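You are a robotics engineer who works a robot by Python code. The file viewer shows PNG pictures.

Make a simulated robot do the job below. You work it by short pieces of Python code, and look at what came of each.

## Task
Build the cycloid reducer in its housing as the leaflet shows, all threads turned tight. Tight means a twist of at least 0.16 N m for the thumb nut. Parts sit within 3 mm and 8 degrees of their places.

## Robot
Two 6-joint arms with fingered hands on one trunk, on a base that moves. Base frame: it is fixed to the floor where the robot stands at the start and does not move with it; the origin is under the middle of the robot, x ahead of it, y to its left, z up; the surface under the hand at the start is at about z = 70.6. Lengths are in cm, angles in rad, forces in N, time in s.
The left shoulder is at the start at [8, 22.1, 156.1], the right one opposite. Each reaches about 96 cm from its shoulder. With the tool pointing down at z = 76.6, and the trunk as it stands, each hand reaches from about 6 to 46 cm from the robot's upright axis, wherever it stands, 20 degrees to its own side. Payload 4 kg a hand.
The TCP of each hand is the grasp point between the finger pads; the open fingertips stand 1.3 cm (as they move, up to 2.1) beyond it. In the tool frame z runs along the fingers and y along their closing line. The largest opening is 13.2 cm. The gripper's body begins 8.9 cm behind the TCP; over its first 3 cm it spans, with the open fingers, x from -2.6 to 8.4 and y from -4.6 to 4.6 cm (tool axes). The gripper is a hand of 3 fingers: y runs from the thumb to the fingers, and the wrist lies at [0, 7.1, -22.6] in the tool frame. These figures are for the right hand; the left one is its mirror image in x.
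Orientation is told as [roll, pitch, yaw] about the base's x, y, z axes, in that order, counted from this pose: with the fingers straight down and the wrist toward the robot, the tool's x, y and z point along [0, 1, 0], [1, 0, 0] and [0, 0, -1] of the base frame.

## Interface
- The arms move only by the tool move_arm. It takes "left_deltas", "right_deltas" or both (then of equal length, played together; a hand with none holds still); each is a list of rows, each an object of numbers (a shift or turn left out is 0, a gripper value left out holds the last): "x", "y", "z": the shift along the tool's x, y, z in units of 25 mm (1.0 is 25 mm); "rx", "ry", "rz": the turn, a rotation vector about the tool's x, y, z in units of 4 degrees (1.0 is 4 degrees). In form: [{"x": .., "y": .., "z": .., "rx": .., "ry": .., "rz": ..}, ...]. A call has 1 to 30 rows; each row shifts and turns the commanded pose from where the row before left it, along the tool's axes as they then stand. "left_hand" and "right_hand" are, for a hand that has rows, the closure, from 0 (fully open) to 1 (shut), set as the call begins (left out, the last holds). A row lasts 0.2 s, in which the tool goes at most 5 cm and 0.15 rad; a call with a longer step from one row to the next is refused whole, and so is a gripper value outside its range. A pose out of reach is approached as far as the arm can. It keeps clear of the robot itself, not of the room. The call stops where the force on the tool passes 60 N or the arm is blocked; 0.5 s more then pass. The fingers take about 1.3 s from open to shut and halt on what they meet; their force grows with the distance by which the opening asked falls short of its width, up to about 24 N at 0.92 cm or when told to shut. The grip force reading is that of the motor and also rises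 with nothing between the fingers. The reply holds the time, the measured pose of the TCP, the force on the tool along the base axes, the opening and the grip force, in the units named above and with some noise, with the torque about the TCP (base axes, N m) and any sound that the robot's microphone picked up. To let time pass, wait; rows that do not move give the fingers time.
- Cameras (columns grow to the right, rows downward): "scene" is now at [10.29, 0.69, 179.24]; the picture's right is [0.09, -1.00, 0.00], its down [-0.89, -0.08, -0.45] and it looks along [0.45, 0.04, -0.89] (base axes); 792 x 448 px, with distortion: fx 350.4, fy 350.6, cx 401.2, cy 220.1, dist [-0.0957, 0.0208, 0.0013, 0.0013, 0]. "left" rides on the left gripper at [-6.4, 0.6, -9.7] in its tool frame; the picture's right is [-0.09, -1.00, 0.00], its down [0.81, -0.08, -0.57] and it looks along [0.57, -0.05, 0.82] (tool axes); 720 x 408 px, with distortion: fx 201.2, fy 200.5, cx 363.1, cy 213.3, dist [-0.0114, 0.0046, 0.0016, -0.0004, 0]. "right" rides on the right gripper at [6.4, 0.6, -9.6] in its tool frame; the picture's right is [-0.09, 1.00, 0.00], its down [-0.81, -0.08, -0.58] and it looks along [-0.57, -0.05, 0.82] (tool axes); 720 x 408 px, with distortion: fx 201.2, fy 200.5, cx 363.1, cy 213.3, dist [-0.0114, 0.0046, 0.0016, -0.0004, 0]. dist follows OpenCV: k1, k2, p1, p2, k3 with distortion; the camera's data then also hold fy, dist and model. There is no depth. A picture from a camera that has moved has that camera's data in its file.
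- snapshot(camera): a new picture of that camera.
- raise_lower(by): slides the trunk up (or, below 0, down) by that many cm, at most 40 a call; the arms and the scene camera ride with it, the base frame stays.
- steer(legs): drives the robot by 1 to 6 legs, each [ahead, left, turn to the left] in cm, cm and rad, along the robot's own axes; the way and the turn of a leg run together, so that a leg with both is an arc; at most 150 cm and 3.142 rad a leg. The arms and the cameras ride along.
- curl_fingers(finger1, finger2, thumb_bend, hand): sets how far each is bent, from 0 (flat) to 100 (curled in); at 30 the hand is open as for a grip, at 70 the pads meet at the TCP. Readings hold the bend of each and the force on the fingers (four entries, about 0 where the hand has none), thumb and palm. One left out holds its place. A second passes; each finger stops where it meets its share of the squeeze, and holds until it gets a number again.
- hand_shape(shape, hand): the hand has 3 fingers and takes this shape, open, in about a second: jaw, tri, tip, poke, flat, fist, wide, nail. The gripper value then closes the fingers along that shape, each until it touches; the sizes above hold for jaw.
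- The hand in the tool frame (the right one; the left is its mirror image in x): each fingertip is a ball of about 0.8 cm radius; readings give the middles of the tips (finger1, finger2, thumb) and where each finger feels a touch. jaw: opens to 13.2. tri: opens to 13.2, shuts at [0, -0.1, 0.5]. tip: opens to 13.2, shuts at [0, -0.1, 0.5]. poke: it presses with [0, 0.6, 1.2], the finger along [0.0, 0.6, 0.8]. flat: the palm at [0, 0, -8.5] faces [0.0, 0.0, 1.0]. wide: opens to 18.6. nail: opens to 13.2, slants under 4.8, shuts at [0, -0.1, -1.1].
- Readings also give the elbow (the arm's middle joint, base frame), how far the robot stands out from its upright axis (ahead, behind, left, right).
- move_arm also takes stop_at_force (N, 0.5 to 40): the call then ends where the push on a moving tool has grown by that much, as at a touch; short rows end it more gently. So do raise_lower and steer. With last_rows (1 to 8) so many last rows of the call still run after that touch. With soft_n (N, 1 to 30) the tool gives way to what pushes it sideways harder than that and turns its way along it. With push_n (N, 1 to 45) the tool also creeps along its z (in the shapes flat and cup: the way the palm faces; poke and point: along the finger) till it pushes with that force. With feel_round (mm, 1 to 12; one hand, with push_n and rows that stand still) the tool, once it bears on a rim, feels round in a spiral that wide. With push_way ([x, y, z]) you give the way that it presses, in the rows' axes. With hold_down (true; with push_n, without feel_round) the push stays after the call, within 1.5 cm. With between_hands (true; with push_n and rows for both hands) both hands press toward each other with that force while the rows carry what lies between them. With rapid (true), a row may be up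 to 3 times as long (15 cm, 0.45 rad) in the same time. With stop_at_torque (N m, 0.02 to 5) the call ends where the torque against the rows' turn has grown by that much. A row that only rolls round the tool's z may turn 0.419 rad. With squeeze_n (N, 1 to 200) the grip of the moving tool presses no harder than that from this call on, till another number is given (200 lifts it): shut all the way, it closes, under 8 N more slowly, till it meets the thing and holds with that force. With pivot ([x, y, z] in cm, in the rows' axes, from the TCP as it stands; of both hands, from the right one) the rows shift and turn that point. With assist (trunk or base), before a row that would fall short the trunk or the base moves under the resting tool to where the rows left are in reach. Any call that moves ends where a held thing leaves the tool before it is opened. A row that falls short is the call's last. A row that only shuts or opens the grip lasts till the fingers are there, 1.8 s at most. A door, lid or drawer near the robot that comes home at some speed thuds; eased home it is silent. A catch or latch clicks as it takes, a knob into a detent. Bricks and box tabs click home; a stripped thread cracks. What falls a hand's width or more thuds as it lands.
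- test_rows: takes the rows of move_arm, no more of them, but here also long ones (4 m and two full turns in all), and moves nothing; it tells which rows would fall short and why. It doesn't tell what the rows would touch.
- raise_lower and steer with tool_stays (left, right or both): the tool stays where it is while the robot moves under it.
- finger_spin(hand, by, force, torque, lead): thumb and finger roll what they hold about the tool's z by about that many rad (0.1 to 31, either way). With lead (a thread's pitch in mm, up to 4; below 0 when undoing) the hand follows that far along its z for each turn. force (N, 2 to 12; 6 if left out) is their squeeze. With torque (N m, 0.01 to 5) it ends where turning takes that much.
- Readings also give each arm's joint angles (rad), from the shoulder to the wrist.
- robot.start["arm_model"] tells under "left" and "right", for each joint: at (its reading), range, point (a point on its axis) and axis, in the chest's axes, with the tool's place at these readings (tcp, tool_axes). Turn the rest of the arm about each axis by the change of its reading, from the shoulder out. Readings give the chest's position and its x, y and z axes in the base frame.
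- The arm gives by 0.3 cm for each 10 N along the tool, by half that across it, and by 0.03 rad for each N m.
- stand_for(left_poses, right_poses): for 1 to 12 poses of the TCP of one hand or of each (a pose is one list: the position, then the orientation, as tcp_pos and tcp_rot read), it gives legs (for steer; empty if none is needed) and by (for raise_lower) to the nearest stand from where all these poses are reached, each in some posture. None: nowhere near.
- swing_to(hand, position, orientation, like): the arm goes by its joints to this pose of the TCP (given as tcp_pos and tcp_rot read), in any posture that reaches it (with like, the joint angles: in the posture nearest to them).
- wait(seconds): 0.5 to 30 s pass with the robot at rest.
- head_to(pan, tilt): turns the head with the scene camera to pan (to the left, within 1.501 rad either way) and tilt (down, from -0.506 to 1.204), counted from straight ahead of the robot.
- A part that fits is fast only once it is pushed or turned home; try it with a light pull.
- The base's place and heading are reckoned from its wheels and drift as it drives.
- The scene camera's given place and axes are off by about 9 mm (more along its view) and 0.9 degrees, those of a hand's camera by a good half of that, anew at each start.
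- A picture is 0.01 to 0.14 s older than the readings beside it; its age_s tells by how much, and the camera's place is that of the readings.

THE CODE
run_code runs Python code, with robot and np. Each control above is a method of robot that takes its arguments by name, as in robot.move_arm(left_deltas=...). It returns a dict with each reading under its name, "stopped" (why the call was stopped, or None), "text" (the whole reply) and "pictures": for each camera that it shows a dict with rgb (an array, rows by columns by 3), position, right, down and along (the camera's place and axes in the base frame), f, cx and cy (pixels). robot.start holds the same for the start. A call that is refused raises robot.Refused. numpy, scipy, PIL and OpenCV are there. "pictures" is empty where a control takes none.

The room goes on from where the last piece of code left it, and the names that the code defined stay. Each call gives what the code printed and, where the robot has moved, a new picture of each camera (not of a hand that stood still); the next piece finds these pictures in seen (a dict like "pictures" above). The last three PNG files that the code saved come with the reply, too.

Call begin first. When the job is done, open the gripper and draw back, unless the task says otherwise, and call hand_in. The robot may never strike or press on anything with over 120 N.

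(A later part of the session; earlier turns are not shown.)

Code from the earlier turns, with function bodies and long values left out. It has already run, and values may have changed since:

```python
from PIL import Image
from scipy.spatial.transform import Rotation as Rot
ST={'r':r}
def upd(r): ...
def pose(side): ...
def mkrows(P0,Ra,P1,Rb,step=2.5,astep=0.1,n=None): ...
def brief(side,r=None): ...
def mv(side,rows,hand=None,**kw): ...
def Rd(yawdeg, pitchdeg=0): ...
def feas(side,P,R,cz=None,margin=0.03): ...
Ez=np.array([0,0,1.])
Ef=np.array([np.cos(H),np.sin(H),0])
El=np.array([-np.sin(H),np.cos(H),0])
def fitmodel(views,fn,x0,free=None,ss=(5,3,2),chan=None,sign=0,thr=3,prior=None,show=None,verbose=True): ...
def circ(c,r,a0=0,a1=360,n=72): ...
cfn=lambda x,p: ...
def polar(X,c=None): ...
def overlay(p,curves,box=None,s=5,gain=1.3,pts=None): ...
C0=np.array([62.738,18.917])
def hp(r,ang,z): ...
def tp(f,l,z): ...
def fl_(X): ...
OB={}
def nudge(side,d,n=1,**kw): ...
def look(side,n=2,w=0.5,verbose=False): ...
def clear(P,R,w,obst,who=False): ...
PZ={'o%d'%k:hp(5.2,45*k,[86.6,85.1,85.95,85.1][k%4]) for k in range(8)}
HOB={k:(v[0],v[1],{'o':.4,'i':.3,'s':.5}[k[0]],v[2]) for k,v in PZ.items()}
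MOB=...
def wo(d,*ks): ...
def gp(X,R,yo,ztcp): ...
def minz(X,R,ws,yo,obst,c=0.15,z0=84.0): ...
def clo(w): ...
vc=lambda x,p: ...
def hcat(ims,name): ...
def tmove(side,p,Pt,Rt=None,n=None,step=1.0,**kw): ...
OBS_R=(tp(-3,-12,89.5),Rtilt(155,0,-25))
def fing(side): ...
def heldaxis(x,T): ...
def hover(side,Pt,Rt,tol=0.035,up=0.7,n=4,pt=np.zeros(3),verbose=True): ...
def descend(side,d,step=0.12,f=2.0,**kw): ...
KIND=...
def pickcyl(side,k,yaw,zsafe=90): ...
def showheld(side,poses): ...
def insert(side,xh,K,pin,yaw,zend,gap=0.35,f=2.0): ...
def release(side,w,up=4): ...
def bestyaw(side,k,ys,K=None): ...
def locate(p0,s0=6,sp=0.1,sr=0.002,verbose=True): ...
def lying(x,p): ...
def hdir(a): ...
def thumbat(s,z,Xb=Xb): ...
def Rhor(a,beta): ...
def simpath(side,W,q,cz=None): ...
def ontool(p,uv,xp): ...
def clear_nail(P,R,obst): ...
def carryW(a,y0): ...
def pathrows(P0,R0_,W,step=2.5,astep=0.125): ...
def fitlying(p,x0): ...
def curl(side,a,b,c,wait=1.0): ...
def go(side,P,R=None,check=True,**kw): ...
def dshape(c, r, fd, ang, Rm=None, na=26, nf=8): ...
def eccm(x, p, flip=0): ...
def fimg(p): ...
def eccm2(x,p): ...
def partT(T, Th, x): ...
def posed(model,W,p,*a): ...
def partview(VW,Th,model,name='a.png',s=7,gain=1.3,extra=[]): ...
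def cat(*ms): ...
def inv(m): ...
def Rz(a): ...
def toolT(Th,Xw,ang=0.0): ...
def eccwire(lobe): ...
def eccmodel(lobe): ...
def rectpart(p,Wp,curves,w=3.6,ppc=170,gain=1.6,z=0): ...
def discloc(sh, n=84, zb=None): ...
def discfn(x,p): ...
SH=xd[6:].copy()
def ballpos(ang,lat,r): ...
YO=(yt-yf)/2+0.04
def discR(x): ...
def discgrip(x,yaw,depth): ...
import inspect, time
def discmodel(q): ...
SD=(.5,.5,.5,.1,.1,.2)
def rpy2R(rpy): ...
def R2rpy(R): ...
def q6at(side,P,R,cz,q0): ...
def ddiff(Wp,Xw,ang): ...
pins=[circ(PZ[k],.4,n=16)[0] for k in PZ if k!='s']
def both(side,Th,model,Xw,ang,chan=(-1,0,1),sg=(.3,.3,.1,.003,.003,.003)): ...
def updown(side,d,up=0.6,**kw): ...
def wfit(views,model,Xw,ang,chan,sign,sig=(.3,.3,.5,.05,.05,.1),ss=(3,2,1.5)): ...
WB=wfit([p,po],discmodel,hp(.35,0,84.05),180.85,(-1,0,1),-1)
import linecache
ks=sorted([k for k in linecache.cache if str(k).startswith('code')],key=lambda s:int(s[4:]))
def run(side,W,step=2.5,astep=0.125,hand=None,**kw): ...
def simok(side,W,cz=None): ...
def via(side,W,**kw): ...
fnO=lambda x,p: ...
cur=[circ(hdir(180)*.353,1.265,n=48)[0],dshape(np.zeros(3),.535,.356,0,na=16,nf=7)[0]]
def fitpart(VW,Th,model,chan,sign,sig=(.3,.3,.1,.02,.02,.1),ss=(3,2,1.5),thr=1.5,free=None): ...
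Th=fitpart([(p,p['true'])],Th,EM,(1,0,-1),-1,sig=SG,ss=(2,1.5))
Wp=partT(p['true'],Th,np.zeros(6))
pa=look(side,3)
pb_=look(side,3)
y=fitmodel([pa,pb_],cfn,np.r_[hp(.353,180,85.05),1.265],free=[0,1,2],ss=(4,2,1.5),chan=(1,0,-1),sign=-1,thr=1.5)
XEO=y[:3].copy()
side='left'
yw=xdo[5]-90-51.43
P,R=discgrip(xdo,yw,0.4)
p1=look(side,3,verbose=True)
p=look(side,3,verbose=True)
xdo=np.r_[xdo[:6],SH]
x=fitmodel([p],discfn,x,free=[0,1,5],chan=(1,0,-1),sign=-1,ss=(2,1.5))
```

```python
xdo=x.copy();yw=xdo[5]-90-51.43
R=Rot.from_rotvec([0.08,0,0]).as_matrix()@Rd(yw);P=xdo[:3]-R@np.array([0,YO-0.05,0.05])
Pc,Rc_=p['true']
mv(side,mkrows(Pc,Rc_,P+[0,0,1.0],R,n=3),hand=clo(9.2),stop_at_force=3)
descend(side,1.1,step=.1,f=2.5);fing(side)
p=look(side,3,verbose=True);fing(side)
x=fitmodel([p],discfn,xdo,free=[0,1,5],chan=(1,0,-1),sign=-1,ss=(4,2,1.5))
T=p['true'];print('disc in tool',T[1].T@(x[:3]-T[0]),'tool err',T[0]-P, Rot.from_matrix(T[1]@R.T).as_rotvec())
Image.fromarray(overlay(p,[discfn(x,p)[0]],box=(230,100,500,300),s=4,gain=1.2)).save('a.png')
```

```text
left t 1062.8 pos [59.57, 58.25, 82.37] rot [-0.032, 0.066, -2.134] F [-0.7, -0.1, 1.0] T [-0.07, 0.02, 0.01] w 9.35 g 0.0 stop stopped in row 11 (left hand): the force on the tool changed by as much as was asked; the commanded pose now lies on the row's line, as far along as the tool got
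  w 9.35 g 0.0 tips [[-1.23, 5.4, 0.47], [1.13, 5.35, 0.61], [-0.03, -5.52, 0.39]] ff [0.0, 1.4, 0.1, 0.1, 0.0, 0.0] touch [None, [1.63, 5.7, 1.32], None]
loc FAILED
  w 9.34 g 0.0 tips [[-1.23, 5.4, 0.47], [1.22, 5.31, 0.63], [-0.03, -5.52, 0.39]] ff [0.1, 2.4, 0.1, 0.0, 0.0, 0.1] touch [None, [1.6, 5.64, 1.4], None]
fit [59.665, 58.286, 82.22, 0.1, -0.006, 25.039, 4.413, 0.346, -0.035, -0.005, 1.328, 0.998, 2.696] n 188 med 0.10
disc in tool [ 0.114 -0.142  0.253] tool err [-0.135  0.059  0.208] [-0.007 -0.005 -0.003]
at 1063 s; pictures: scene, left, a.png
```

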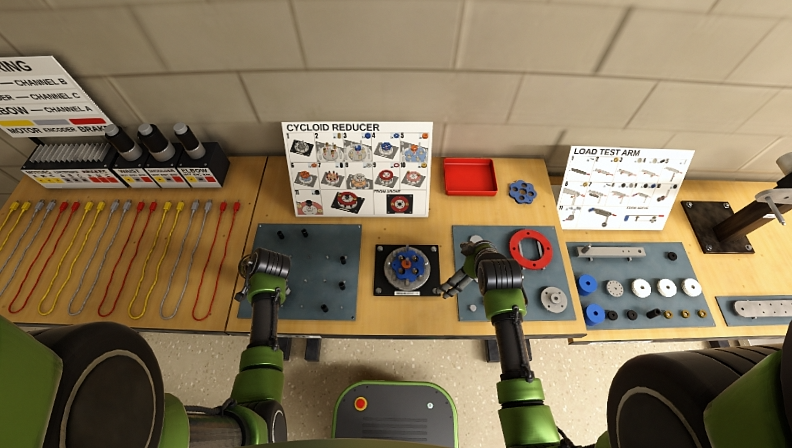

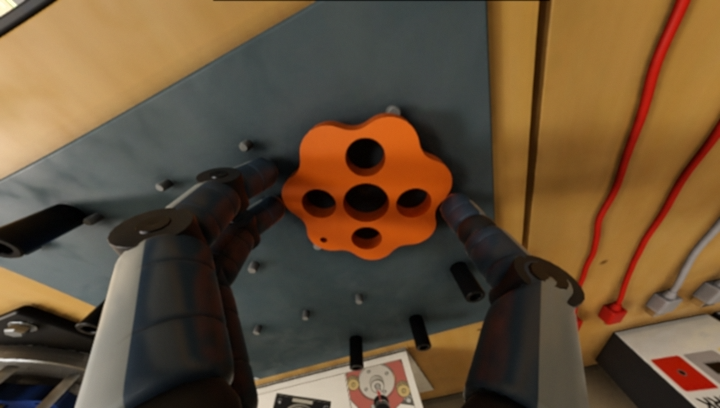

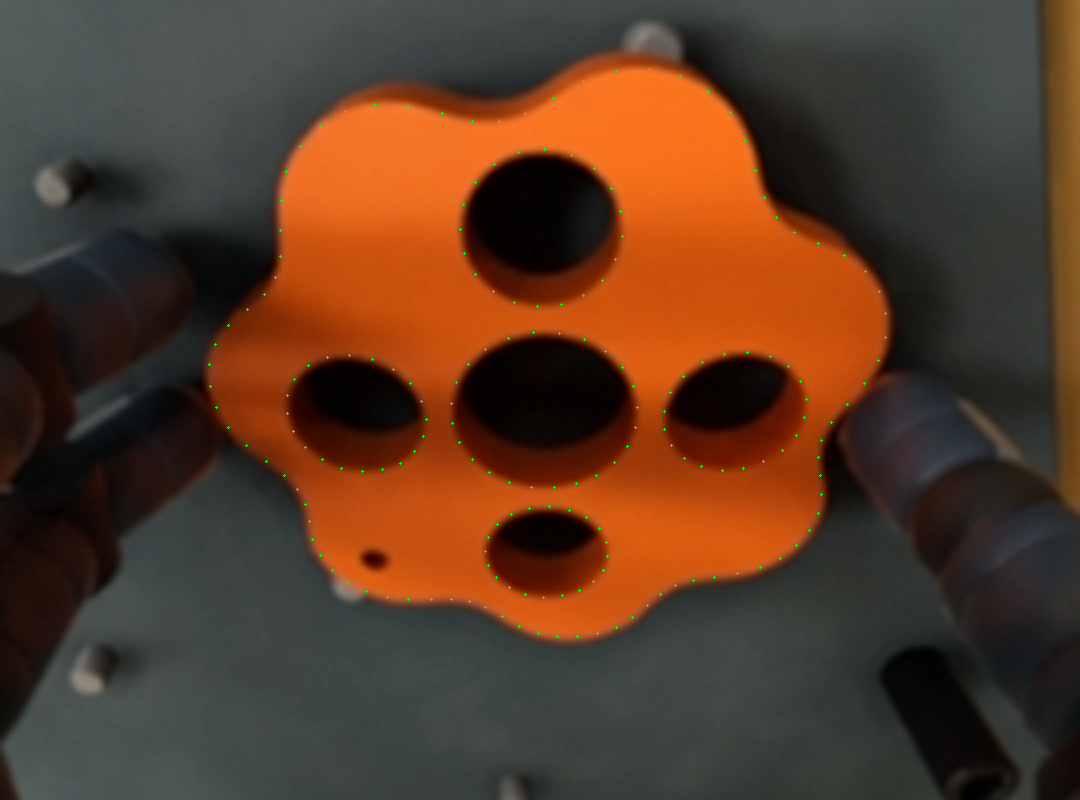

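```python
xdo=x.copy();T=p['true'];Th=(T[1].T@(xdo[:3]-T[0]),T[1].T@discR(xdo)@Rz(xdo[5]))
mv(side,[{}],hand=clo(6.5),squeeze_n=9);upd(robot.wait(seconds=1.0));brief(side);fing(side)
nudge(side,[0,0,1.0],n=4);brief(side);fing(side)
for i in range(2):
    p=look(side,3,w=0.5+3*i);fing(side)
    Th=fitpart([(p,p['true'])],Th,discmodel,(1,0,-1),-1,sig=SD,ss=(6,3,2,1.5));print(Th[0],Th[1][:,2])
partview([(p,p['true'])],Th,discmodel,s=4,gain=1.2)
```

```text
left t 1065.6 pos [59.53, 58.21, 82.52] rot [-0.034, 0.064, -2.133] F [0.1, -0.9, 1.2] T [-0.08, 0.02, 0.01] w 7.94 g 9.0 stop None
  w 7.94 g 9.0 tips [[-1.16, 4.79, 0.48], [1.3, 5.0, 0.47], [0.0, -4.68, 0.32]] ff [4.4, 5.8, 0.0, 0.1, 8.6, 0.1] touch [[-0.78, 4.27, 0.43], [0.97, 4.74, 0.64], [-0.04, -4.07, 0.43]]
left t 1066.7 pos [59.56, 58.18, 83.36] rot [-0.036, 0.066, -2.134] F [0.4, -0.4, -1.1] T [0.0, -0.01, 0.01] w 7.94 g 9.2 stop None
  w 7.94 g 9.2 tips [[-1.16, 4.79, 0.48], [1.3, 5.0, 0.47], [0.0, -4.68, 0.32]] ff [4.2, 5.0, 0.0, 0.0, 8.9, 0.0] touch [[-0.79, 4.25, 0.54], [0.82, 4.5, 0.5], [-0.01, -4.06, 0.4]]
  w 7.94 g 8.8 tips [[-1.16, 4.79, 0.48], [1.3, 5.0, 0.47], [0.0, -4.68, 0.32]] ff [4.2, 4.9, 0.0, 0.0, 8.9, 0.0] touch [[-0.76, 4.25, 0.5], [0.8, 4.43, 0.44], [0.0, -4.14, 0.4]]
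fit [-0.141, -0.038, 0.05, -0.009, -0.003, 0.003] n 186 med 0.09
[ 0.071 -0.002  0.206] [ 0.004  0.021 -1.   ]
  w 7.94 g 8.7 tips [[-1.16, 4.79, 0.48], [1.3, 5.0, 0.47], [0.0, -4.68, 0.32]] ff [4.1, 5.0, 0.1, 0.0, 8.9, 0.1] touch [[-0.77, 4.34, 0.53], [0.84, 4.48, 0.45], [0.03, -4.1, 0.42]]
fit [0.001, -0.0, 0.0, -0.0, 0.001, -0.0] n 186 med 0.10
[ 0.072 -0.003  0.205] [ 0.005  0.02  -1.   ]
at 1071 s; pictures: scene, left, a.png
```

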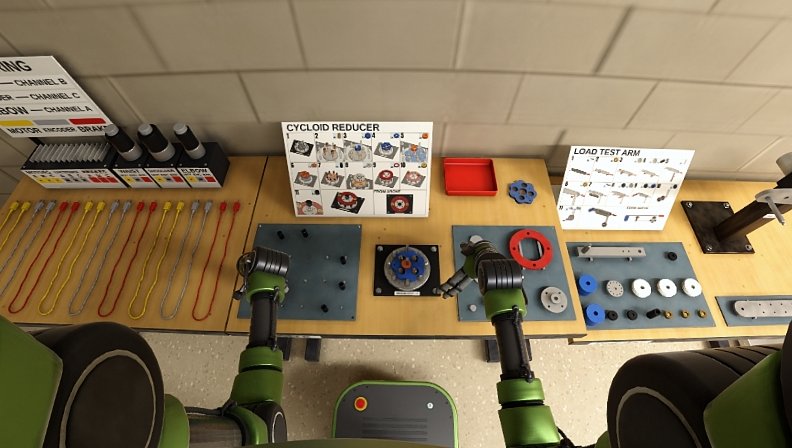

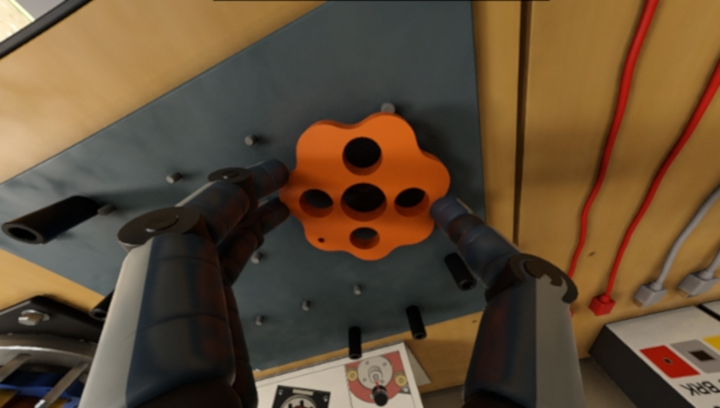

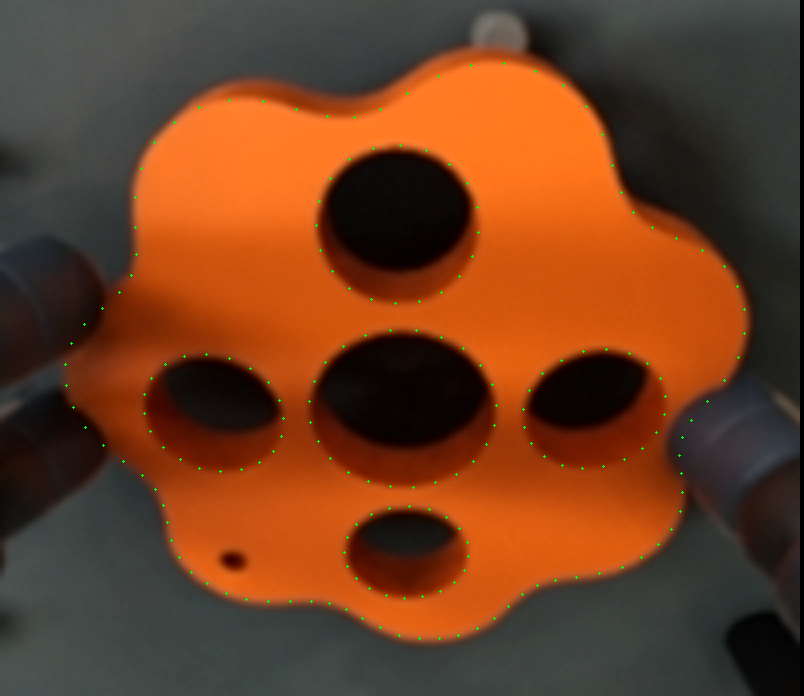

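```python
go('right',OBS_R[0]+[0,-1.5,0],OBS_R[1])
XT=lambda z:np.r_[XEO[:2]*.6+hp(.35,180,0)[:2]*.4,z]
Pt,Rt=toolT(Th,XT(90.3),0.85);print(Pt,R2rpy(Rt))
Pa,Ra=pose(side)
via(side,[(Pa+[0,0,3],Ra),(tp(-5,28,88.5),Rt),(tp(-1,12,90.5),Rt),(Pt,Rt)],step=1.6,astep=.06);fing(side)
p=look(side,3,verbose=True)
Th1=fitpart([(p,p['true'])],Th,discmodel,(1,0,-1),-1,sig=SD,ss=(3,2,1.5));print(Th1[0],Th1[1][:,2])
Pt,Rt=toolT(Th,XT(89.6),0.85)
p=hover(side,Pt,Rt,tol=0.06,n=2)
r=descend(side,2.0,step=0.25,f=2)
p,po,e=both(side,Th,discmodel,XT(0),.85,chan=(1,0,-1));T=p['true']
Image.fromarray(overlay(po,[posed(discmodel,partT(T,Th,np.zeros(6)),po)[0]]+pins,s=8,gain=1.3)).save('b.png')
Image.fromarray(overlay(p,[posed(discmodel,partT(T,Th,np.zeros(6)),p)[0]]+pins,s=5,gain=1.3)).save('a.png')
```

```text
[62.703 19.29  90.505] [ 0.005 -0.02  -2.559]
  w 7.94 g 9.2 tips [[-1.16, 4.79, 0.48], [1.3, 5.0, 0.47], [0.0, -4.68, 0.32]] ff [4.3, 4.9, 0.1, 0.0, 8.8, 0.0] touch [[-0.86, 4.34, 0.53], [0.82, 4.49, 0.53], [-0.01, -4.12, 0.36]]
loc n 50 table 19 med 0.21 dpos [-0.061 -0.106 -0.07 ] drot [ 0.1  1.3 -1.1] sd 0.023
fit [0.003, 0.009, -0.002, -0.001, -0.001, 0.001] n 143 med 0.13
[ 0.066 -0.009  0.207] [ 0.003  0.02  -1.   ]
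 hover err [ 0.033 -0.087 -0.06 ] [ 0.2 -3.2  5.4] n 50
 hover err [-0.018  0.105 -0.086] [-0.1  1.7 -1.9] n 50
left t 1084.5 pos [62.59, 19.22, 87.81] rot [0.005, -0.019, -2.557] F [-0.2, -0.4, -0.7] T [-0.01, 0.02, 0.0] w 7.94 g 8.8 stop None
fit [0.009, 0.046, 0.015, 0.0, 0.0, 0.0] n 153 med 0.21
own 46 df -0.052 dl -0.088 z 87.665 tilt -0.3 -1.3 mrad turn 0.10 deg
obs 134 df -0.048 dl -0.041 z 87.680 tilt -0.3 -1.3 mrad turn 0.10 deg
at 1086 s; pictures: scene, right, left, b.png, a.png
```

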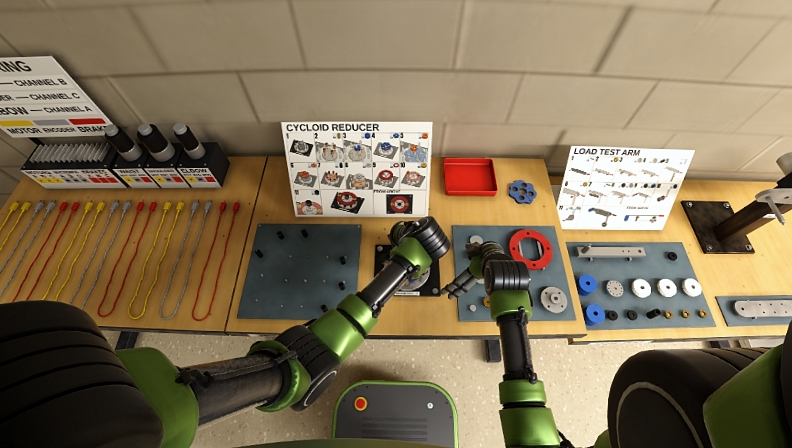

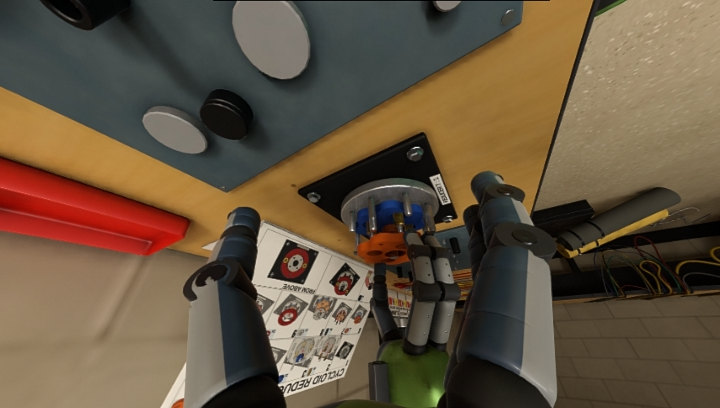

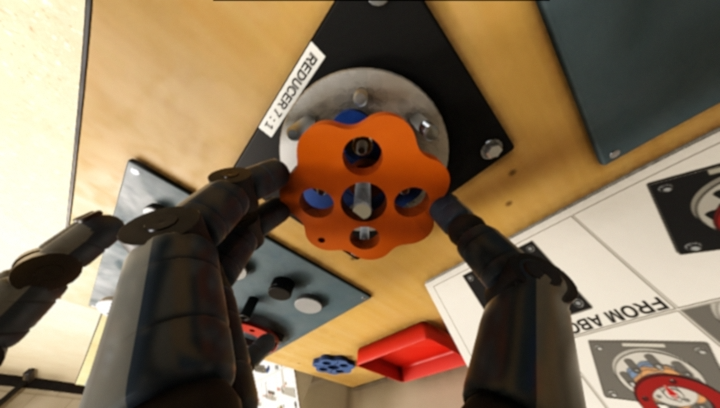

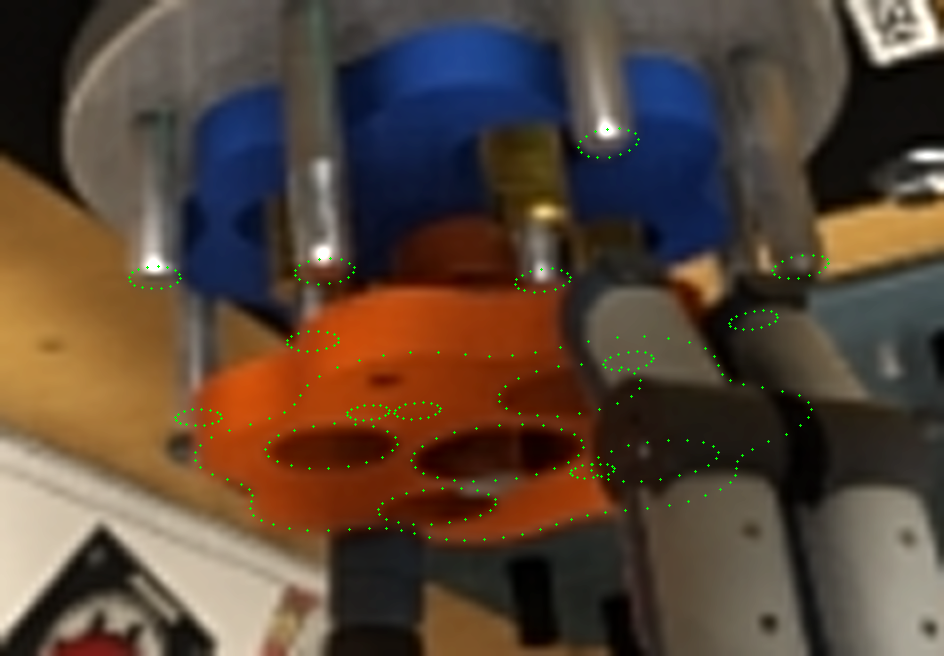

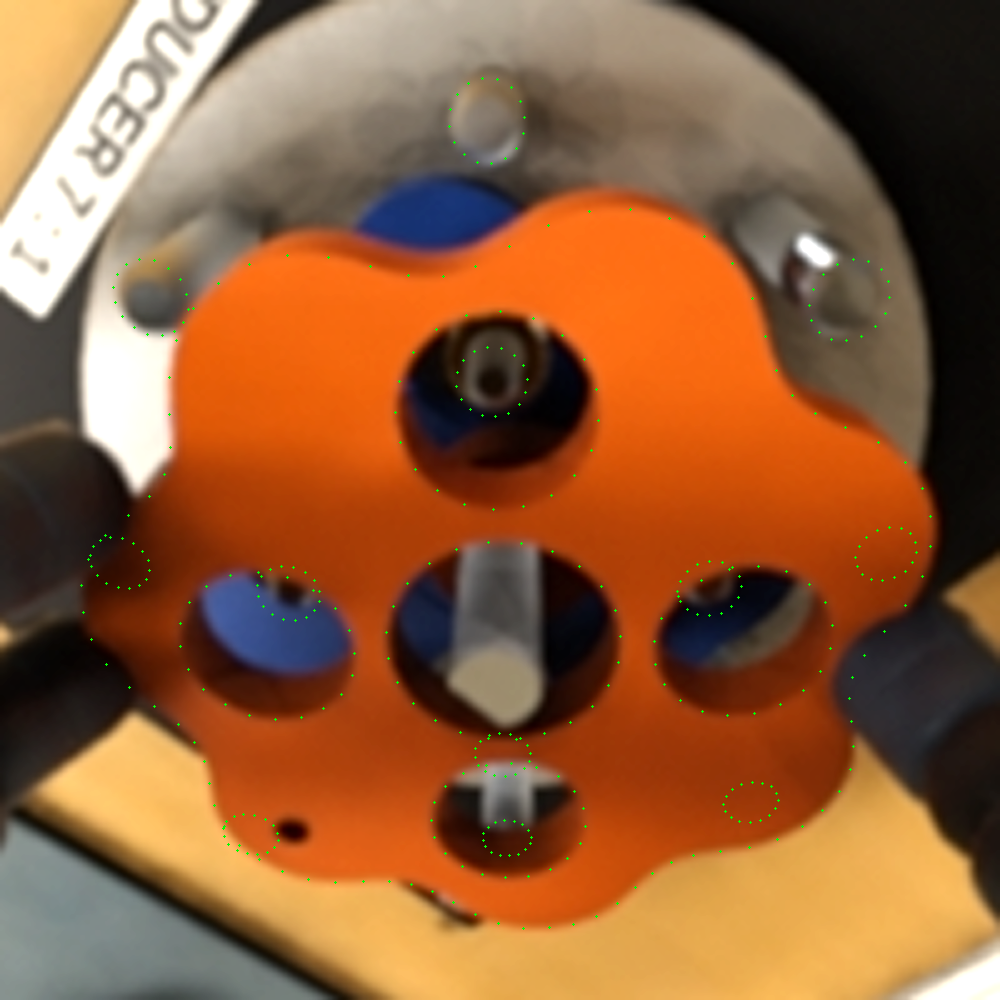

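```python
P,R=pose(side);d=0.05*Ef+0.06*El
mv(side,mkrows(P,R,P+d+[0,0,.5],R,n=2)+[{}]+mkrows(P+d+[0,0,.5],R,P+d-[0,0,.6],R,n=5)+mkrows(P,R,P-[0,0,.8],R,n=7),stop_at_force=2.5);brief(side)
p,po,e=both(side,Th,discmodel,XT(0),.85,chan=(1,0,-1));T=p['true']
Image.fromarray(overlay(p,[posed(discmodel,partT(T,Th,np.zeros(6)),p)[0]]+pins,s=5,gain=1.3)).save('a.png')
```

```text
left t 1088.8 pos [62.74, 19.36, 86.51] rot [0.005, -0.019, -2.558] F [-0.6, -0.3, -1.3] T [-0.01, 0.02, 0.0] w 7.94 g 8.5 stop None
fit [-0.024, 0.018, 0.029, 0.0, 0.0, 0.0] n 143 med 0.14
own 39 df -0.021 dl -0.015 z 86.381 tilt 0.4 -1.0 mrad turn 0.11 deg
obs 135 df -0.047 dl 0.000 z 86.410 tilt 0.4 -1.0 mrad turn 0.11 deg
at 1090 s; pictures: scene, left, a.png
```

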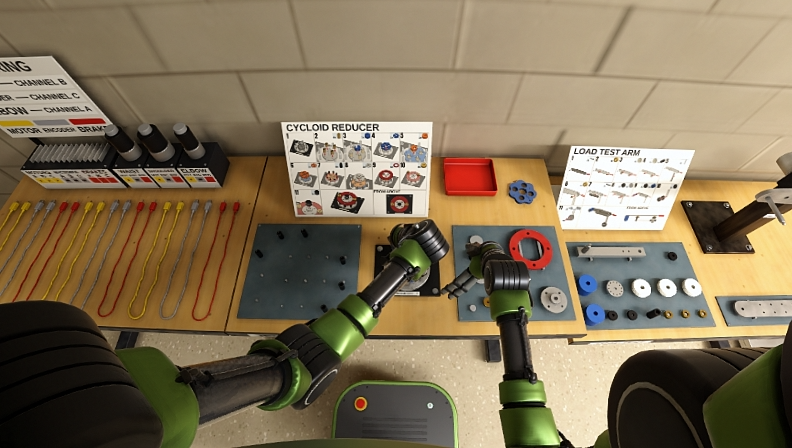

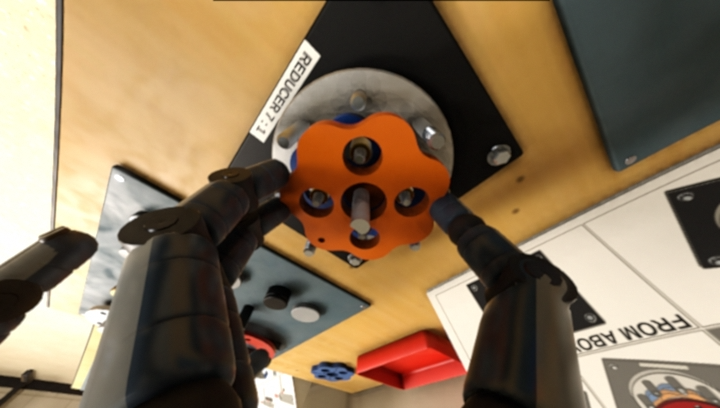

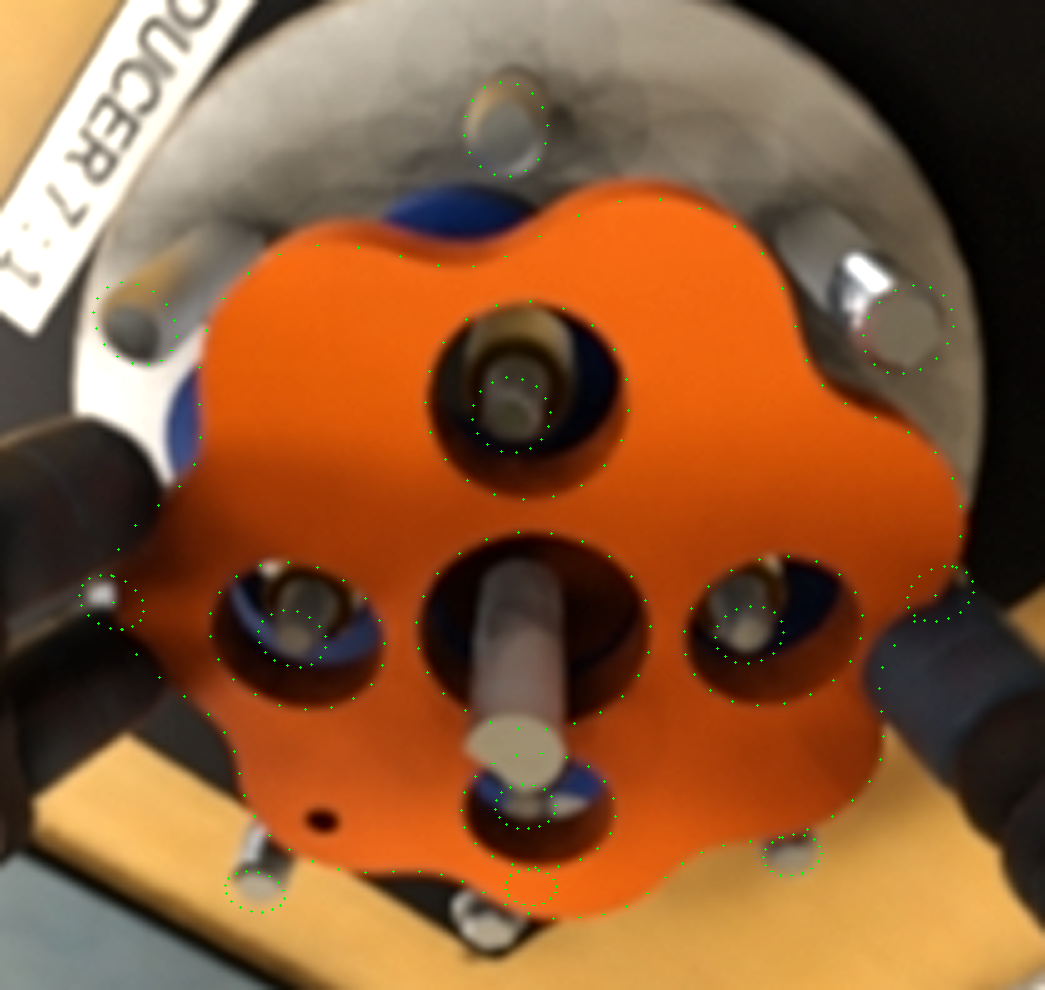

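```python
descend(side,0.2,step=.1,f=2.5)
r=mv(side,[{}],hand=clo(9.0));upd(robot.wait(seconds=0.7));fing(side)
nudge(side,[0,0,2.0],n=3,stop_at_force=3)
p=look(side,3,verbose=True);po=look('right',4)
WO=wfit([p,po],discmodel,XT(85.1),.85,(1,0,-1),-1);print(ddiff(WO,hp(.35,180,0),.85))
Image.fromarray(overlay(po,[posed(discmodel,WO,po)[0]],s=8,gain=1.3)).save('b.png')
Image.fromarray(overlay(p,[posed(discmodel,WO,p)[0]],s=6,gain=1.3)).save('a.png')
```

```text
left t 1090.7 pos [62.79, 19.18, 86.36] rot [0.005, -0.019, -2.558] F [0.1, -0.5, -0.3] T [-0.02, 0.0, 0.0] w 7.94 g 9.0 stop None
  w 9.11 g 0.0 tips [[-1.14, 5.34, 0.61], [1.25, 5.3, 0.43], [-0.11, -5.47, 0.39]] ff [0.0, 0.0, 0.0, 0.0, 0.0, 0.0] touch None
loc n 49 table 22 med 0.21 dpos [ 0.047 -0.083 -0.058] drot [-1.4  0.4  0.6] sd 0.021
fit [0.028, 0.001, -0.06, 0.001, 0.003, -0.002] n 338 med 0.19
df 0.005 dl -0.036 z 85.040 tilt 1.1 2.9 mrad turn -0.09 deg
at 1095 s; pictures: scene, left, b.png, a.png
```

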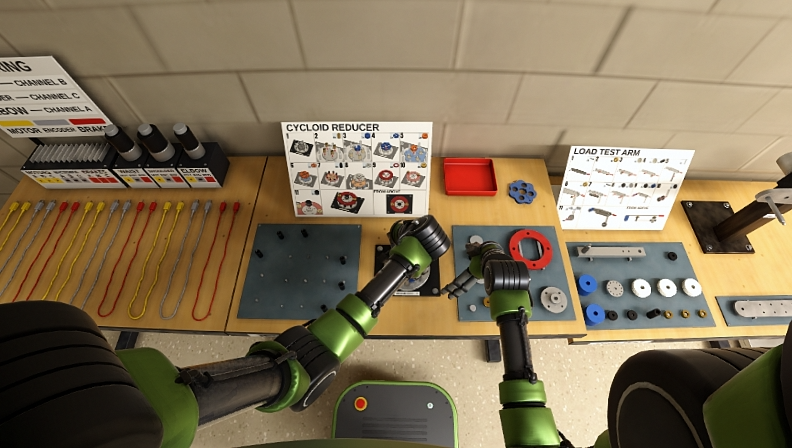

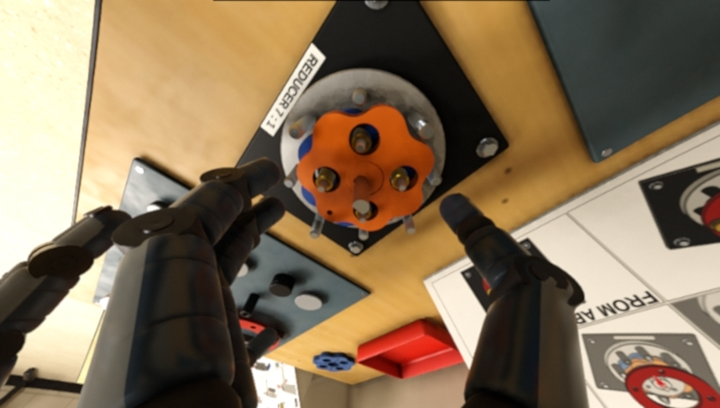

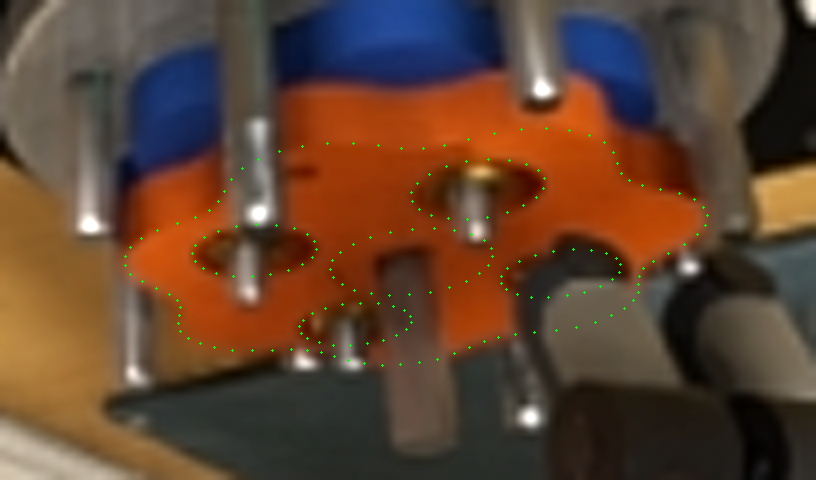

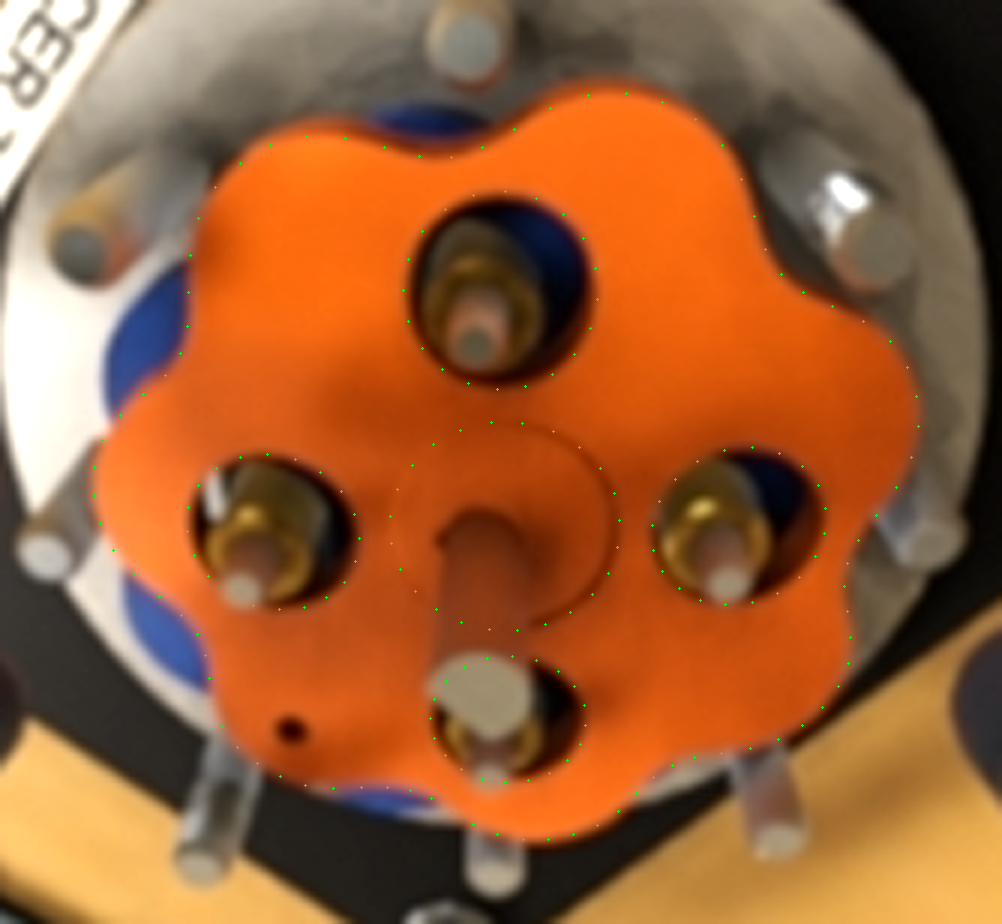

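```python
MOB.pop('discO');HOB['discO']=(*hp(.35,180,0)[:2],4.72,85.06)
nudge(side,[0,0,2.5],n=3)
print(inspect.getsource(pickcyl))
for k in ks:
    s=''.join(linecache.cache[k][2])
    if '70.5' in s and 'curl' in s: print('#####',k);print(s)
print({k:np.round(fl_(v),1).tolist() for k,v in MOB.items()})
print({k:np.round(v,2).tolist() for k,v in OB.items()})
```

```text
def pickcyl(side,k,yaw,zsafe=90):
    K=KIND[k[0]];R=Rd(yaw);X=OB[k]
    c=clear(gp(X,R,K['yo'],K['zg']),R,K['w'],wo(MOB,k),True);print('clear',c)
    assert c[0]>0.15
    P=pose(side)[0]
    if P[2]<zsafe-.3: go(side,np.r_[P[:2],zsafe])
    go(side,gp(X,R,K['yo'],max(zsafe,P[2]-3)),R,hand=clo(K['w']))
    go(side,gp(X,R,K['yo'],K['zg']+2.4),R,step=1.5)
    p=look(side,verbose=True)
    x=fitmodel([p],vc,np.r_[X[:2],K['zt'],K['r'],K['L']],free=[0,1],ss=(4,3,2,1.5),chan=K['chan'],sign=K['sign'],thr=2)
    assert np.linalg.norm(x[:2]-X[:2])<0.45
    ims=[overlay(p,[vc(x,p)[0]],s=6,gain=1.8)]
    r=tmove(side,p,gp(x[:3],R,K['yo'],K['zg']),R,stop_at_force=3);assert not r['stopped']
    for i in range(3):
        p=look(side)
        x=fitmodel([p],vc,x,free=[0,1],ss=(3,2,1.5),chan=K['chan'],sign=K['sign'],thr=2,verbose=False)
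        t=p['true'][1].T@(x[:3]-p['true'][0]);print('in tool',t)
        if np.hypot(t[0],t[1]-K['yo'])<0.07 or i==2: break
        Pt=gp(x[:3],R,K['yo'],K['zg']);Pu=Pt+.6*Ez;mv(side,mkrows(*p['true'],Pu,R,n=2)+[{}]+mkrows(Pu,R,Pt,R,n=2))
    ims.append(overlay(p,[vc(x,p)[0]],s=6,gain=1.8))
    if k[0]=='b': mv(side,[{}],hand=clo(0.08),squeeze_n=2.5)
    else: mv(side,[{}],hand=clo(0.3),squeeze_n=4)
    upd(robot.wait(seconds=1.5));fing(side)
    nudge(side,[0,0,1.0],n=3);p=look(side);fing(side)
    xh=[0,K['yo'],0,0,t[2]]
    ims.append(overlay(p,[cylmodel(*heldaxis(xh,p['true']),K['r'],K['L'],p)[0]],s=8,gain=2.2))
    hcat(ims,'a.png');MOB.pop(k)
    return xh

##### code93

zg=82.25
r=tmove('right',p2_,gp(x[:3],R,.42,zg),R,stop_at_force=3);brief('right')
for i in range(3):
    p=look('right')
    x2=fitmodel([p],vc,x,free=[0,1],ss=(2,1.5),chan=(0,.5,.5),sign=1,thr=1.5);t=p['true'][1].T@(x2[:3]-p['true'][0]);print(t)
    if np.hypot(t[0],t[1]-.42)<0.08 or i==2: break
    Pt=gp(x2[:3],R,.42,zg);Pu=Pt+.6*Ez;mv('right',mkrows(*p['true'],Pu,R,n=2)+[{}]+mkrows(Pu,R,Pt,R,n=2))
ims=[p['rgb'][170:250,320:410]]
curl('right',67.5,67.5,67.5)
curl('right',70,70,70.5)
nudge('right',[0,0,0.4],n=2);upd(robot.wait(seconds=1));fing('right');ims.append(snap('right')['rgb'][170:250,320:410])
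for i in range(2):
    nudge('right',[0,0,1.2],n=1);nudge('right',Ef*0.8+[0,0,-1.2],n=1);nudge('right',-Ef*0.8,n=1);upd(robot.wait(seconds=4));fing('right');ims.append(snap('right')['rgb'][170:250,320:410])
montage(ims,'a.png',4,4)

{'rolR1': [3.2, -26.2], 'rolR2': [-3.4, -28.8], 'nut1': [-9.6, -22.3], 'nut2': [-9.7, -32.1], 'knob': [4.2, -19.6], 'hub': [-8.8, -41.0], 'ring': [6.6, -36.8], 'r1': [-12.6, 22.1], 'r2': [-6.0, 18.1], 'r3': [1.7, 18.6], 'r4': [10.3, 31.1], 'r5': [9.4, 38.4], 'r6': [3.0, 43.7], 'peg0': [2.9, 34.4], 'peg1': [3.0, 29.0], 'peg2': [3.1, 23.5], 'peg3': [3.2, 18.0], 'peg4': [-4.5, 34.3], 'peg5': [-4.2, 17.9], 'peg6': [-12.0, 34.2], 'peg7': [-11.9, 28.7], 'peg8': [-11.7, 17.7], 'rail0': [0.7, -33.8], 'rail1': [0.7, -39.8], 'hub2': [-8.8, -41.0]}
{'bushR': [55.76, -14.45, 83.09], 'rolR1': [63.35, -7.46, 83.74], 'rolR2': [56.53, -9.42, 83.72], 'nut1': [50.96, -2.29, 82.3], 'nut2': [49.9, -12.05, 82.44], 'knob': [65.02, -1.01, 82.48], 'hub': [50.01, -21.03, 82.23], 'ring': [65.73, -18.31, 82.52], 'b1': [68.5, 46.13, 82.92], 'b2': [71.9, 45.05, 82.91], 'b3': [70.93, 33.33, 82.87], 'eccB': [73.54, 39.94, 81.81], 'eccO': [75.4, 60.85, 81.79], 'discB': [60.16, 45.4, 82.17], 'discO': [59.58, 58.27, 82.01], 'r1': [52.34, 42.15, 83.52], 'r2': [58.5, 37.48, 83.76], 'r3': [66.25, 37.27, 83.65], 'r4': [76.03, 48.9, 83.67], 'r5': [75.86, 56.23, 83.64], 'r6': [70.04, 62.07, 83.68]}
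at 1096 s; pictures: scene, left
```

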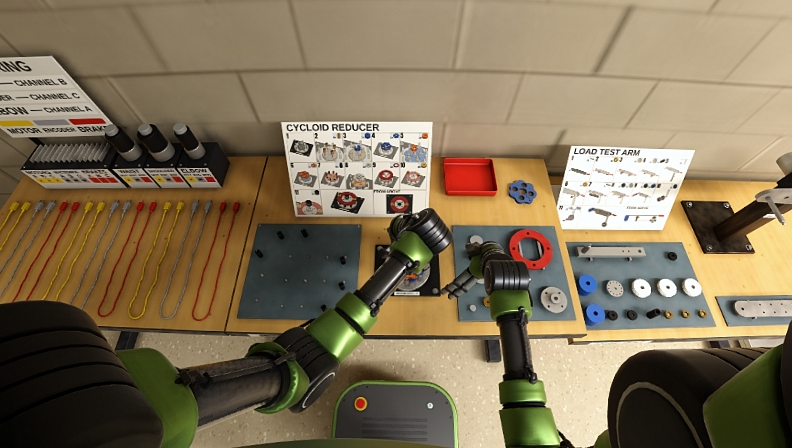

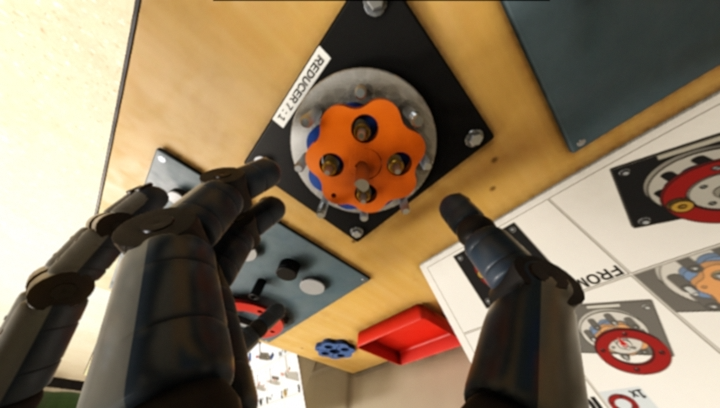

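```python
OLd=discloc(SH,1440)[0][0]
for k in range(8):
    X=PZ['o%d'%k];d=[np.linalg.norm((OLd@W_[1].T+W_[0]-X)[:,:2],axis=1).min() for W_ in (WB,WO)]
    ob=wo(HOB,'o%d'%k)
    print(k,np.round(d,3),'L',[(y,float(minz(X,Rd(y),(0.8,1.8),.3,ob,c=.2,z0=85.5))) for y in range(-195,-85,15)])
    print('     R',[(y,float(minz(X,Rd(y),(0.8,1.8),.3,ob,c=.2,z0=85.5))) for y in range(90,200,15)])
K=KIND['r']
for k in ('r1','r2','r3','r4','r5','r6'):
    print(k,[(y,clear(gp(OB[k],Rd(y),.3,83.6),Rd(y),2.4,wo(MOB,k)),len(feas('left',np.r_[OB[k][:2],83.6],Rd(y)))) for y in range(-165,-85,15)])
```

```text
0 [0.764 0.795] L [(-195, 86.6), (-180, 86.6), (-165, 86.6), (-150, 86.6), (-135, 86.6), (-120, 86.6), (-105, 86.6), (-90, 86.6)]
     R [(90, 86.6), (105, 87.1), (120, 86.6), (135, 86.6), (150, 86.6), (165, 86.6), (180, 86.6), (195, 86.6)]
1 [0.819 0.788] L [(-195, 87.4), (-180, 87.5), (-165, 87.3), (-150, 86.9), (-135, 87.0), (-120, 86.8), (-105, 86.6), (-90, 86.6)]
     R [(90, 87.5), (105, 87.4), (120, 87.2), (135, 86.6), (150, 87.1), (165, 87.4), (180, 87.5), (195, 87.3)]
2 [0.869 0.803] L [(-195, 87.2), (-180, 86.6), (-165, 87.1), (-150, 86.6), (-135, 86.6), (-120, 86.6), (-105, 86.6), (-90, 86.6)]
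     R [(90, 86.6), (105, 86.6), (120, 86.6), (135, 86.6), (150, 86.6), (165, 87.2), (180, 86.6), (195, 87.1)]
3 [0.875 0.814] L [(-195, 87.3), (-180, 87.5), (-165, 87.4), (-150, 87.2), (-135, 86.6), (-120, 87.1), (-105, 87.4), (-90, 87.5)]
     R [(90, 86.6), (105, 86.6), (120, 86.7), (135, 87.0), (150, 86.8), (165, 87.3), (180, 87.5), (195, 87.4)]
4 [0.877 0.849] L [(-195, 86.6), (-180, 86.6), (-165, 86.6), (-150, 86.6), (-135, 86.6), (-120, 86.6), (-105, 87.2), (-90, 86.6)]
     R [(90, 86.6), (105, 86.6), (120, 86.6), (135, 86.6), (150, 86.6), (165, 86.6), (180, 86.6), (195, 86.6)]
5 [0.853 0.83 ] L [(-195, 87.0), (-180, 86.6), (-165, 86.6), (-150, 86.6), (-135, 86.6), (-120, 86.8), (-105, 87.3), (-90, 87.5)]
     R [(90, 86.6), (105, 86.8), (120, 87.4), (135, 87.5), (150, 87.4), (165, 87.0), (180, 86.6), (195, 86.6)]
6 [0.83  0.818] L [(-195, 86.6), (-180, 86.6), (-165, 86.6), (-150, 86.6), (-135, 86.6), (-120, 86.6), (-105, 86.6), (-90, 86.6)]
     R [(90, 86.6), (105, 86.6), (120, 86.6), (135, 86.6), (150, 86.6), (165, 86.6), (180, 86.6), (195, 86.6)]
7 [0.779 0.797] L [(-195, 86.6), (-180, 86.6), (-165, 86.8), (-150, 87.4), (-135, 87.5), (-120, 87.4), (-105, 87.0), (-90, 86.6)]
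     R [(90, 87.5), (105, 87.3), (120, 86.9), (135, 86.6), (150, 86.6), (165, 86.6), (180, 86.6), (195, 86.8)]
r1 [(-165, 2.8, 1), (-150, 2.35, 1), (-135, 1.99, 1), (-120, 1.8, 1), (-105, 1.72, 1), (-90, 1.84, 1)]
r2 [(-165, 0.91, 1), (-150, 1.13, 1), (-135, 1.43, 1), (-120, 1.76, 1), (-105, 1.54, 1), (-90, 1.23, 1)]
r3 [(-165, 1.15, 1), (-150, 1.42, 1), (-135, 1.73, 1), (-120, 1.48, 1), (-105, 1.2, 1), (-90, 0.96, 1)]
r4 [(-165, 4.04, 1), (-150, 3.81, 1), (-135, 3.85, 1), (-120, 3.61, 1), (-105, 2.95, 1), (-90, 2.57, 1)]
r5 [(-165, 3.85, 0), (-150, 3.95, 1), (-135, 3.14, 1), (-120, 2.49, 1), (-105, 2.13, 1), (-90, 2.24, 1)]
r6 [(-165, 5.33, 1), (-150, 6.12, 1), (-135, 5.62, 1), (-120, 5.24, 1), (-105, 4.7, 1), (-90, 3.89, 1)]
at 1096 s; pictures: none, as the robot has not moved
```

```python
KIND['r'].update(yo=0.3,w=2.4,zg=83.55)
def overroller(side,k,yaw,zsafe=89.5):
    K=KIND['r'];R=Rd(yaw);X=OB[k]
    c=clear(gp(X,R,K['yo'],K['zg']),R,K['w'],wo(MOB,k),True);print('clear',c);assert c[0]>0.15
    P,Ra=pose(side);W=[]
    if P[2]<zsafe-.3: W.append((np.r_[P[:2],zsafe],Ra))
    W+=[(gp(X,R,K['yo'],zsafe-1),R),(gp(X,R,K['yo'],K['zg']+2.5),R)]
    via(side,W,hand=clo(K['w']),squeeze_n=9)
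    p=look(side,verbose=True)
    x=fitmodel([p],vc,np.r_[X[:2],K['zt'],K['r'],K['L']],free=[0,1],ss=(4,3,2,1.5),chan=K['chan'],sign=K['sign'],thr=1)
    ims=[overlay(p,[vc(x,p)[0]],s=6,gain=2)];hcat(ims,'a.png')
    assert np.linalg.norm(x[:2]-X[:2])<0.45
    r=tmove(side,p,gp(x[:3],R,K['yo'],K['zg']),R,stop_at_force=3);assert not r['stopped']
    for i in range(3):
        p=look(side,3)
        x=fitmodel([p],vc,x,free=[0,1],ss=(3,2,1.5),chan=K['chan'],sign=K['sign'],thr=1,verbose=False)
        t=p['true'][1].T@(x[:3]-p['true'][0]);print('in tool',t,p['nm'])
        if np.hypot(t[0],t[1]-K['yo'])<0.08 or i==2: break
        Pt=gp(x[:3],R,K['yo'],K['zg']);Pu=Pt+.6*Ez;mv(side,mkrows(*p['true'],Pu,R,n=2)+[{}]+mkrows(Pu,R,Pt,R,n=2))
    ims.append(overlay(p,[vc(x,p)[0]],s=6,gain=2));hcat(ims,'a.png');ST['ims']=ims
    return x,t,p
go('right',*OBS_R)
x,t,p=overroller('left','r3',-135)
```

```text
clear (1.7, 'peg3')
loc n 38 table 9 med 0.23 dpos [-0.079 -0.022  0.018] drot [-0.1  0.3 -0. ] sd 0.034
fit [66.235, 37.196, 83.68, 0.715, 2.8] n 48 med 0.14
in tool [-0.045  0.22  -0.054] 21
in tool [-0.046  0.273 -0.102] 19
at 1104 s; pictures: scene, right, left, a.png
```

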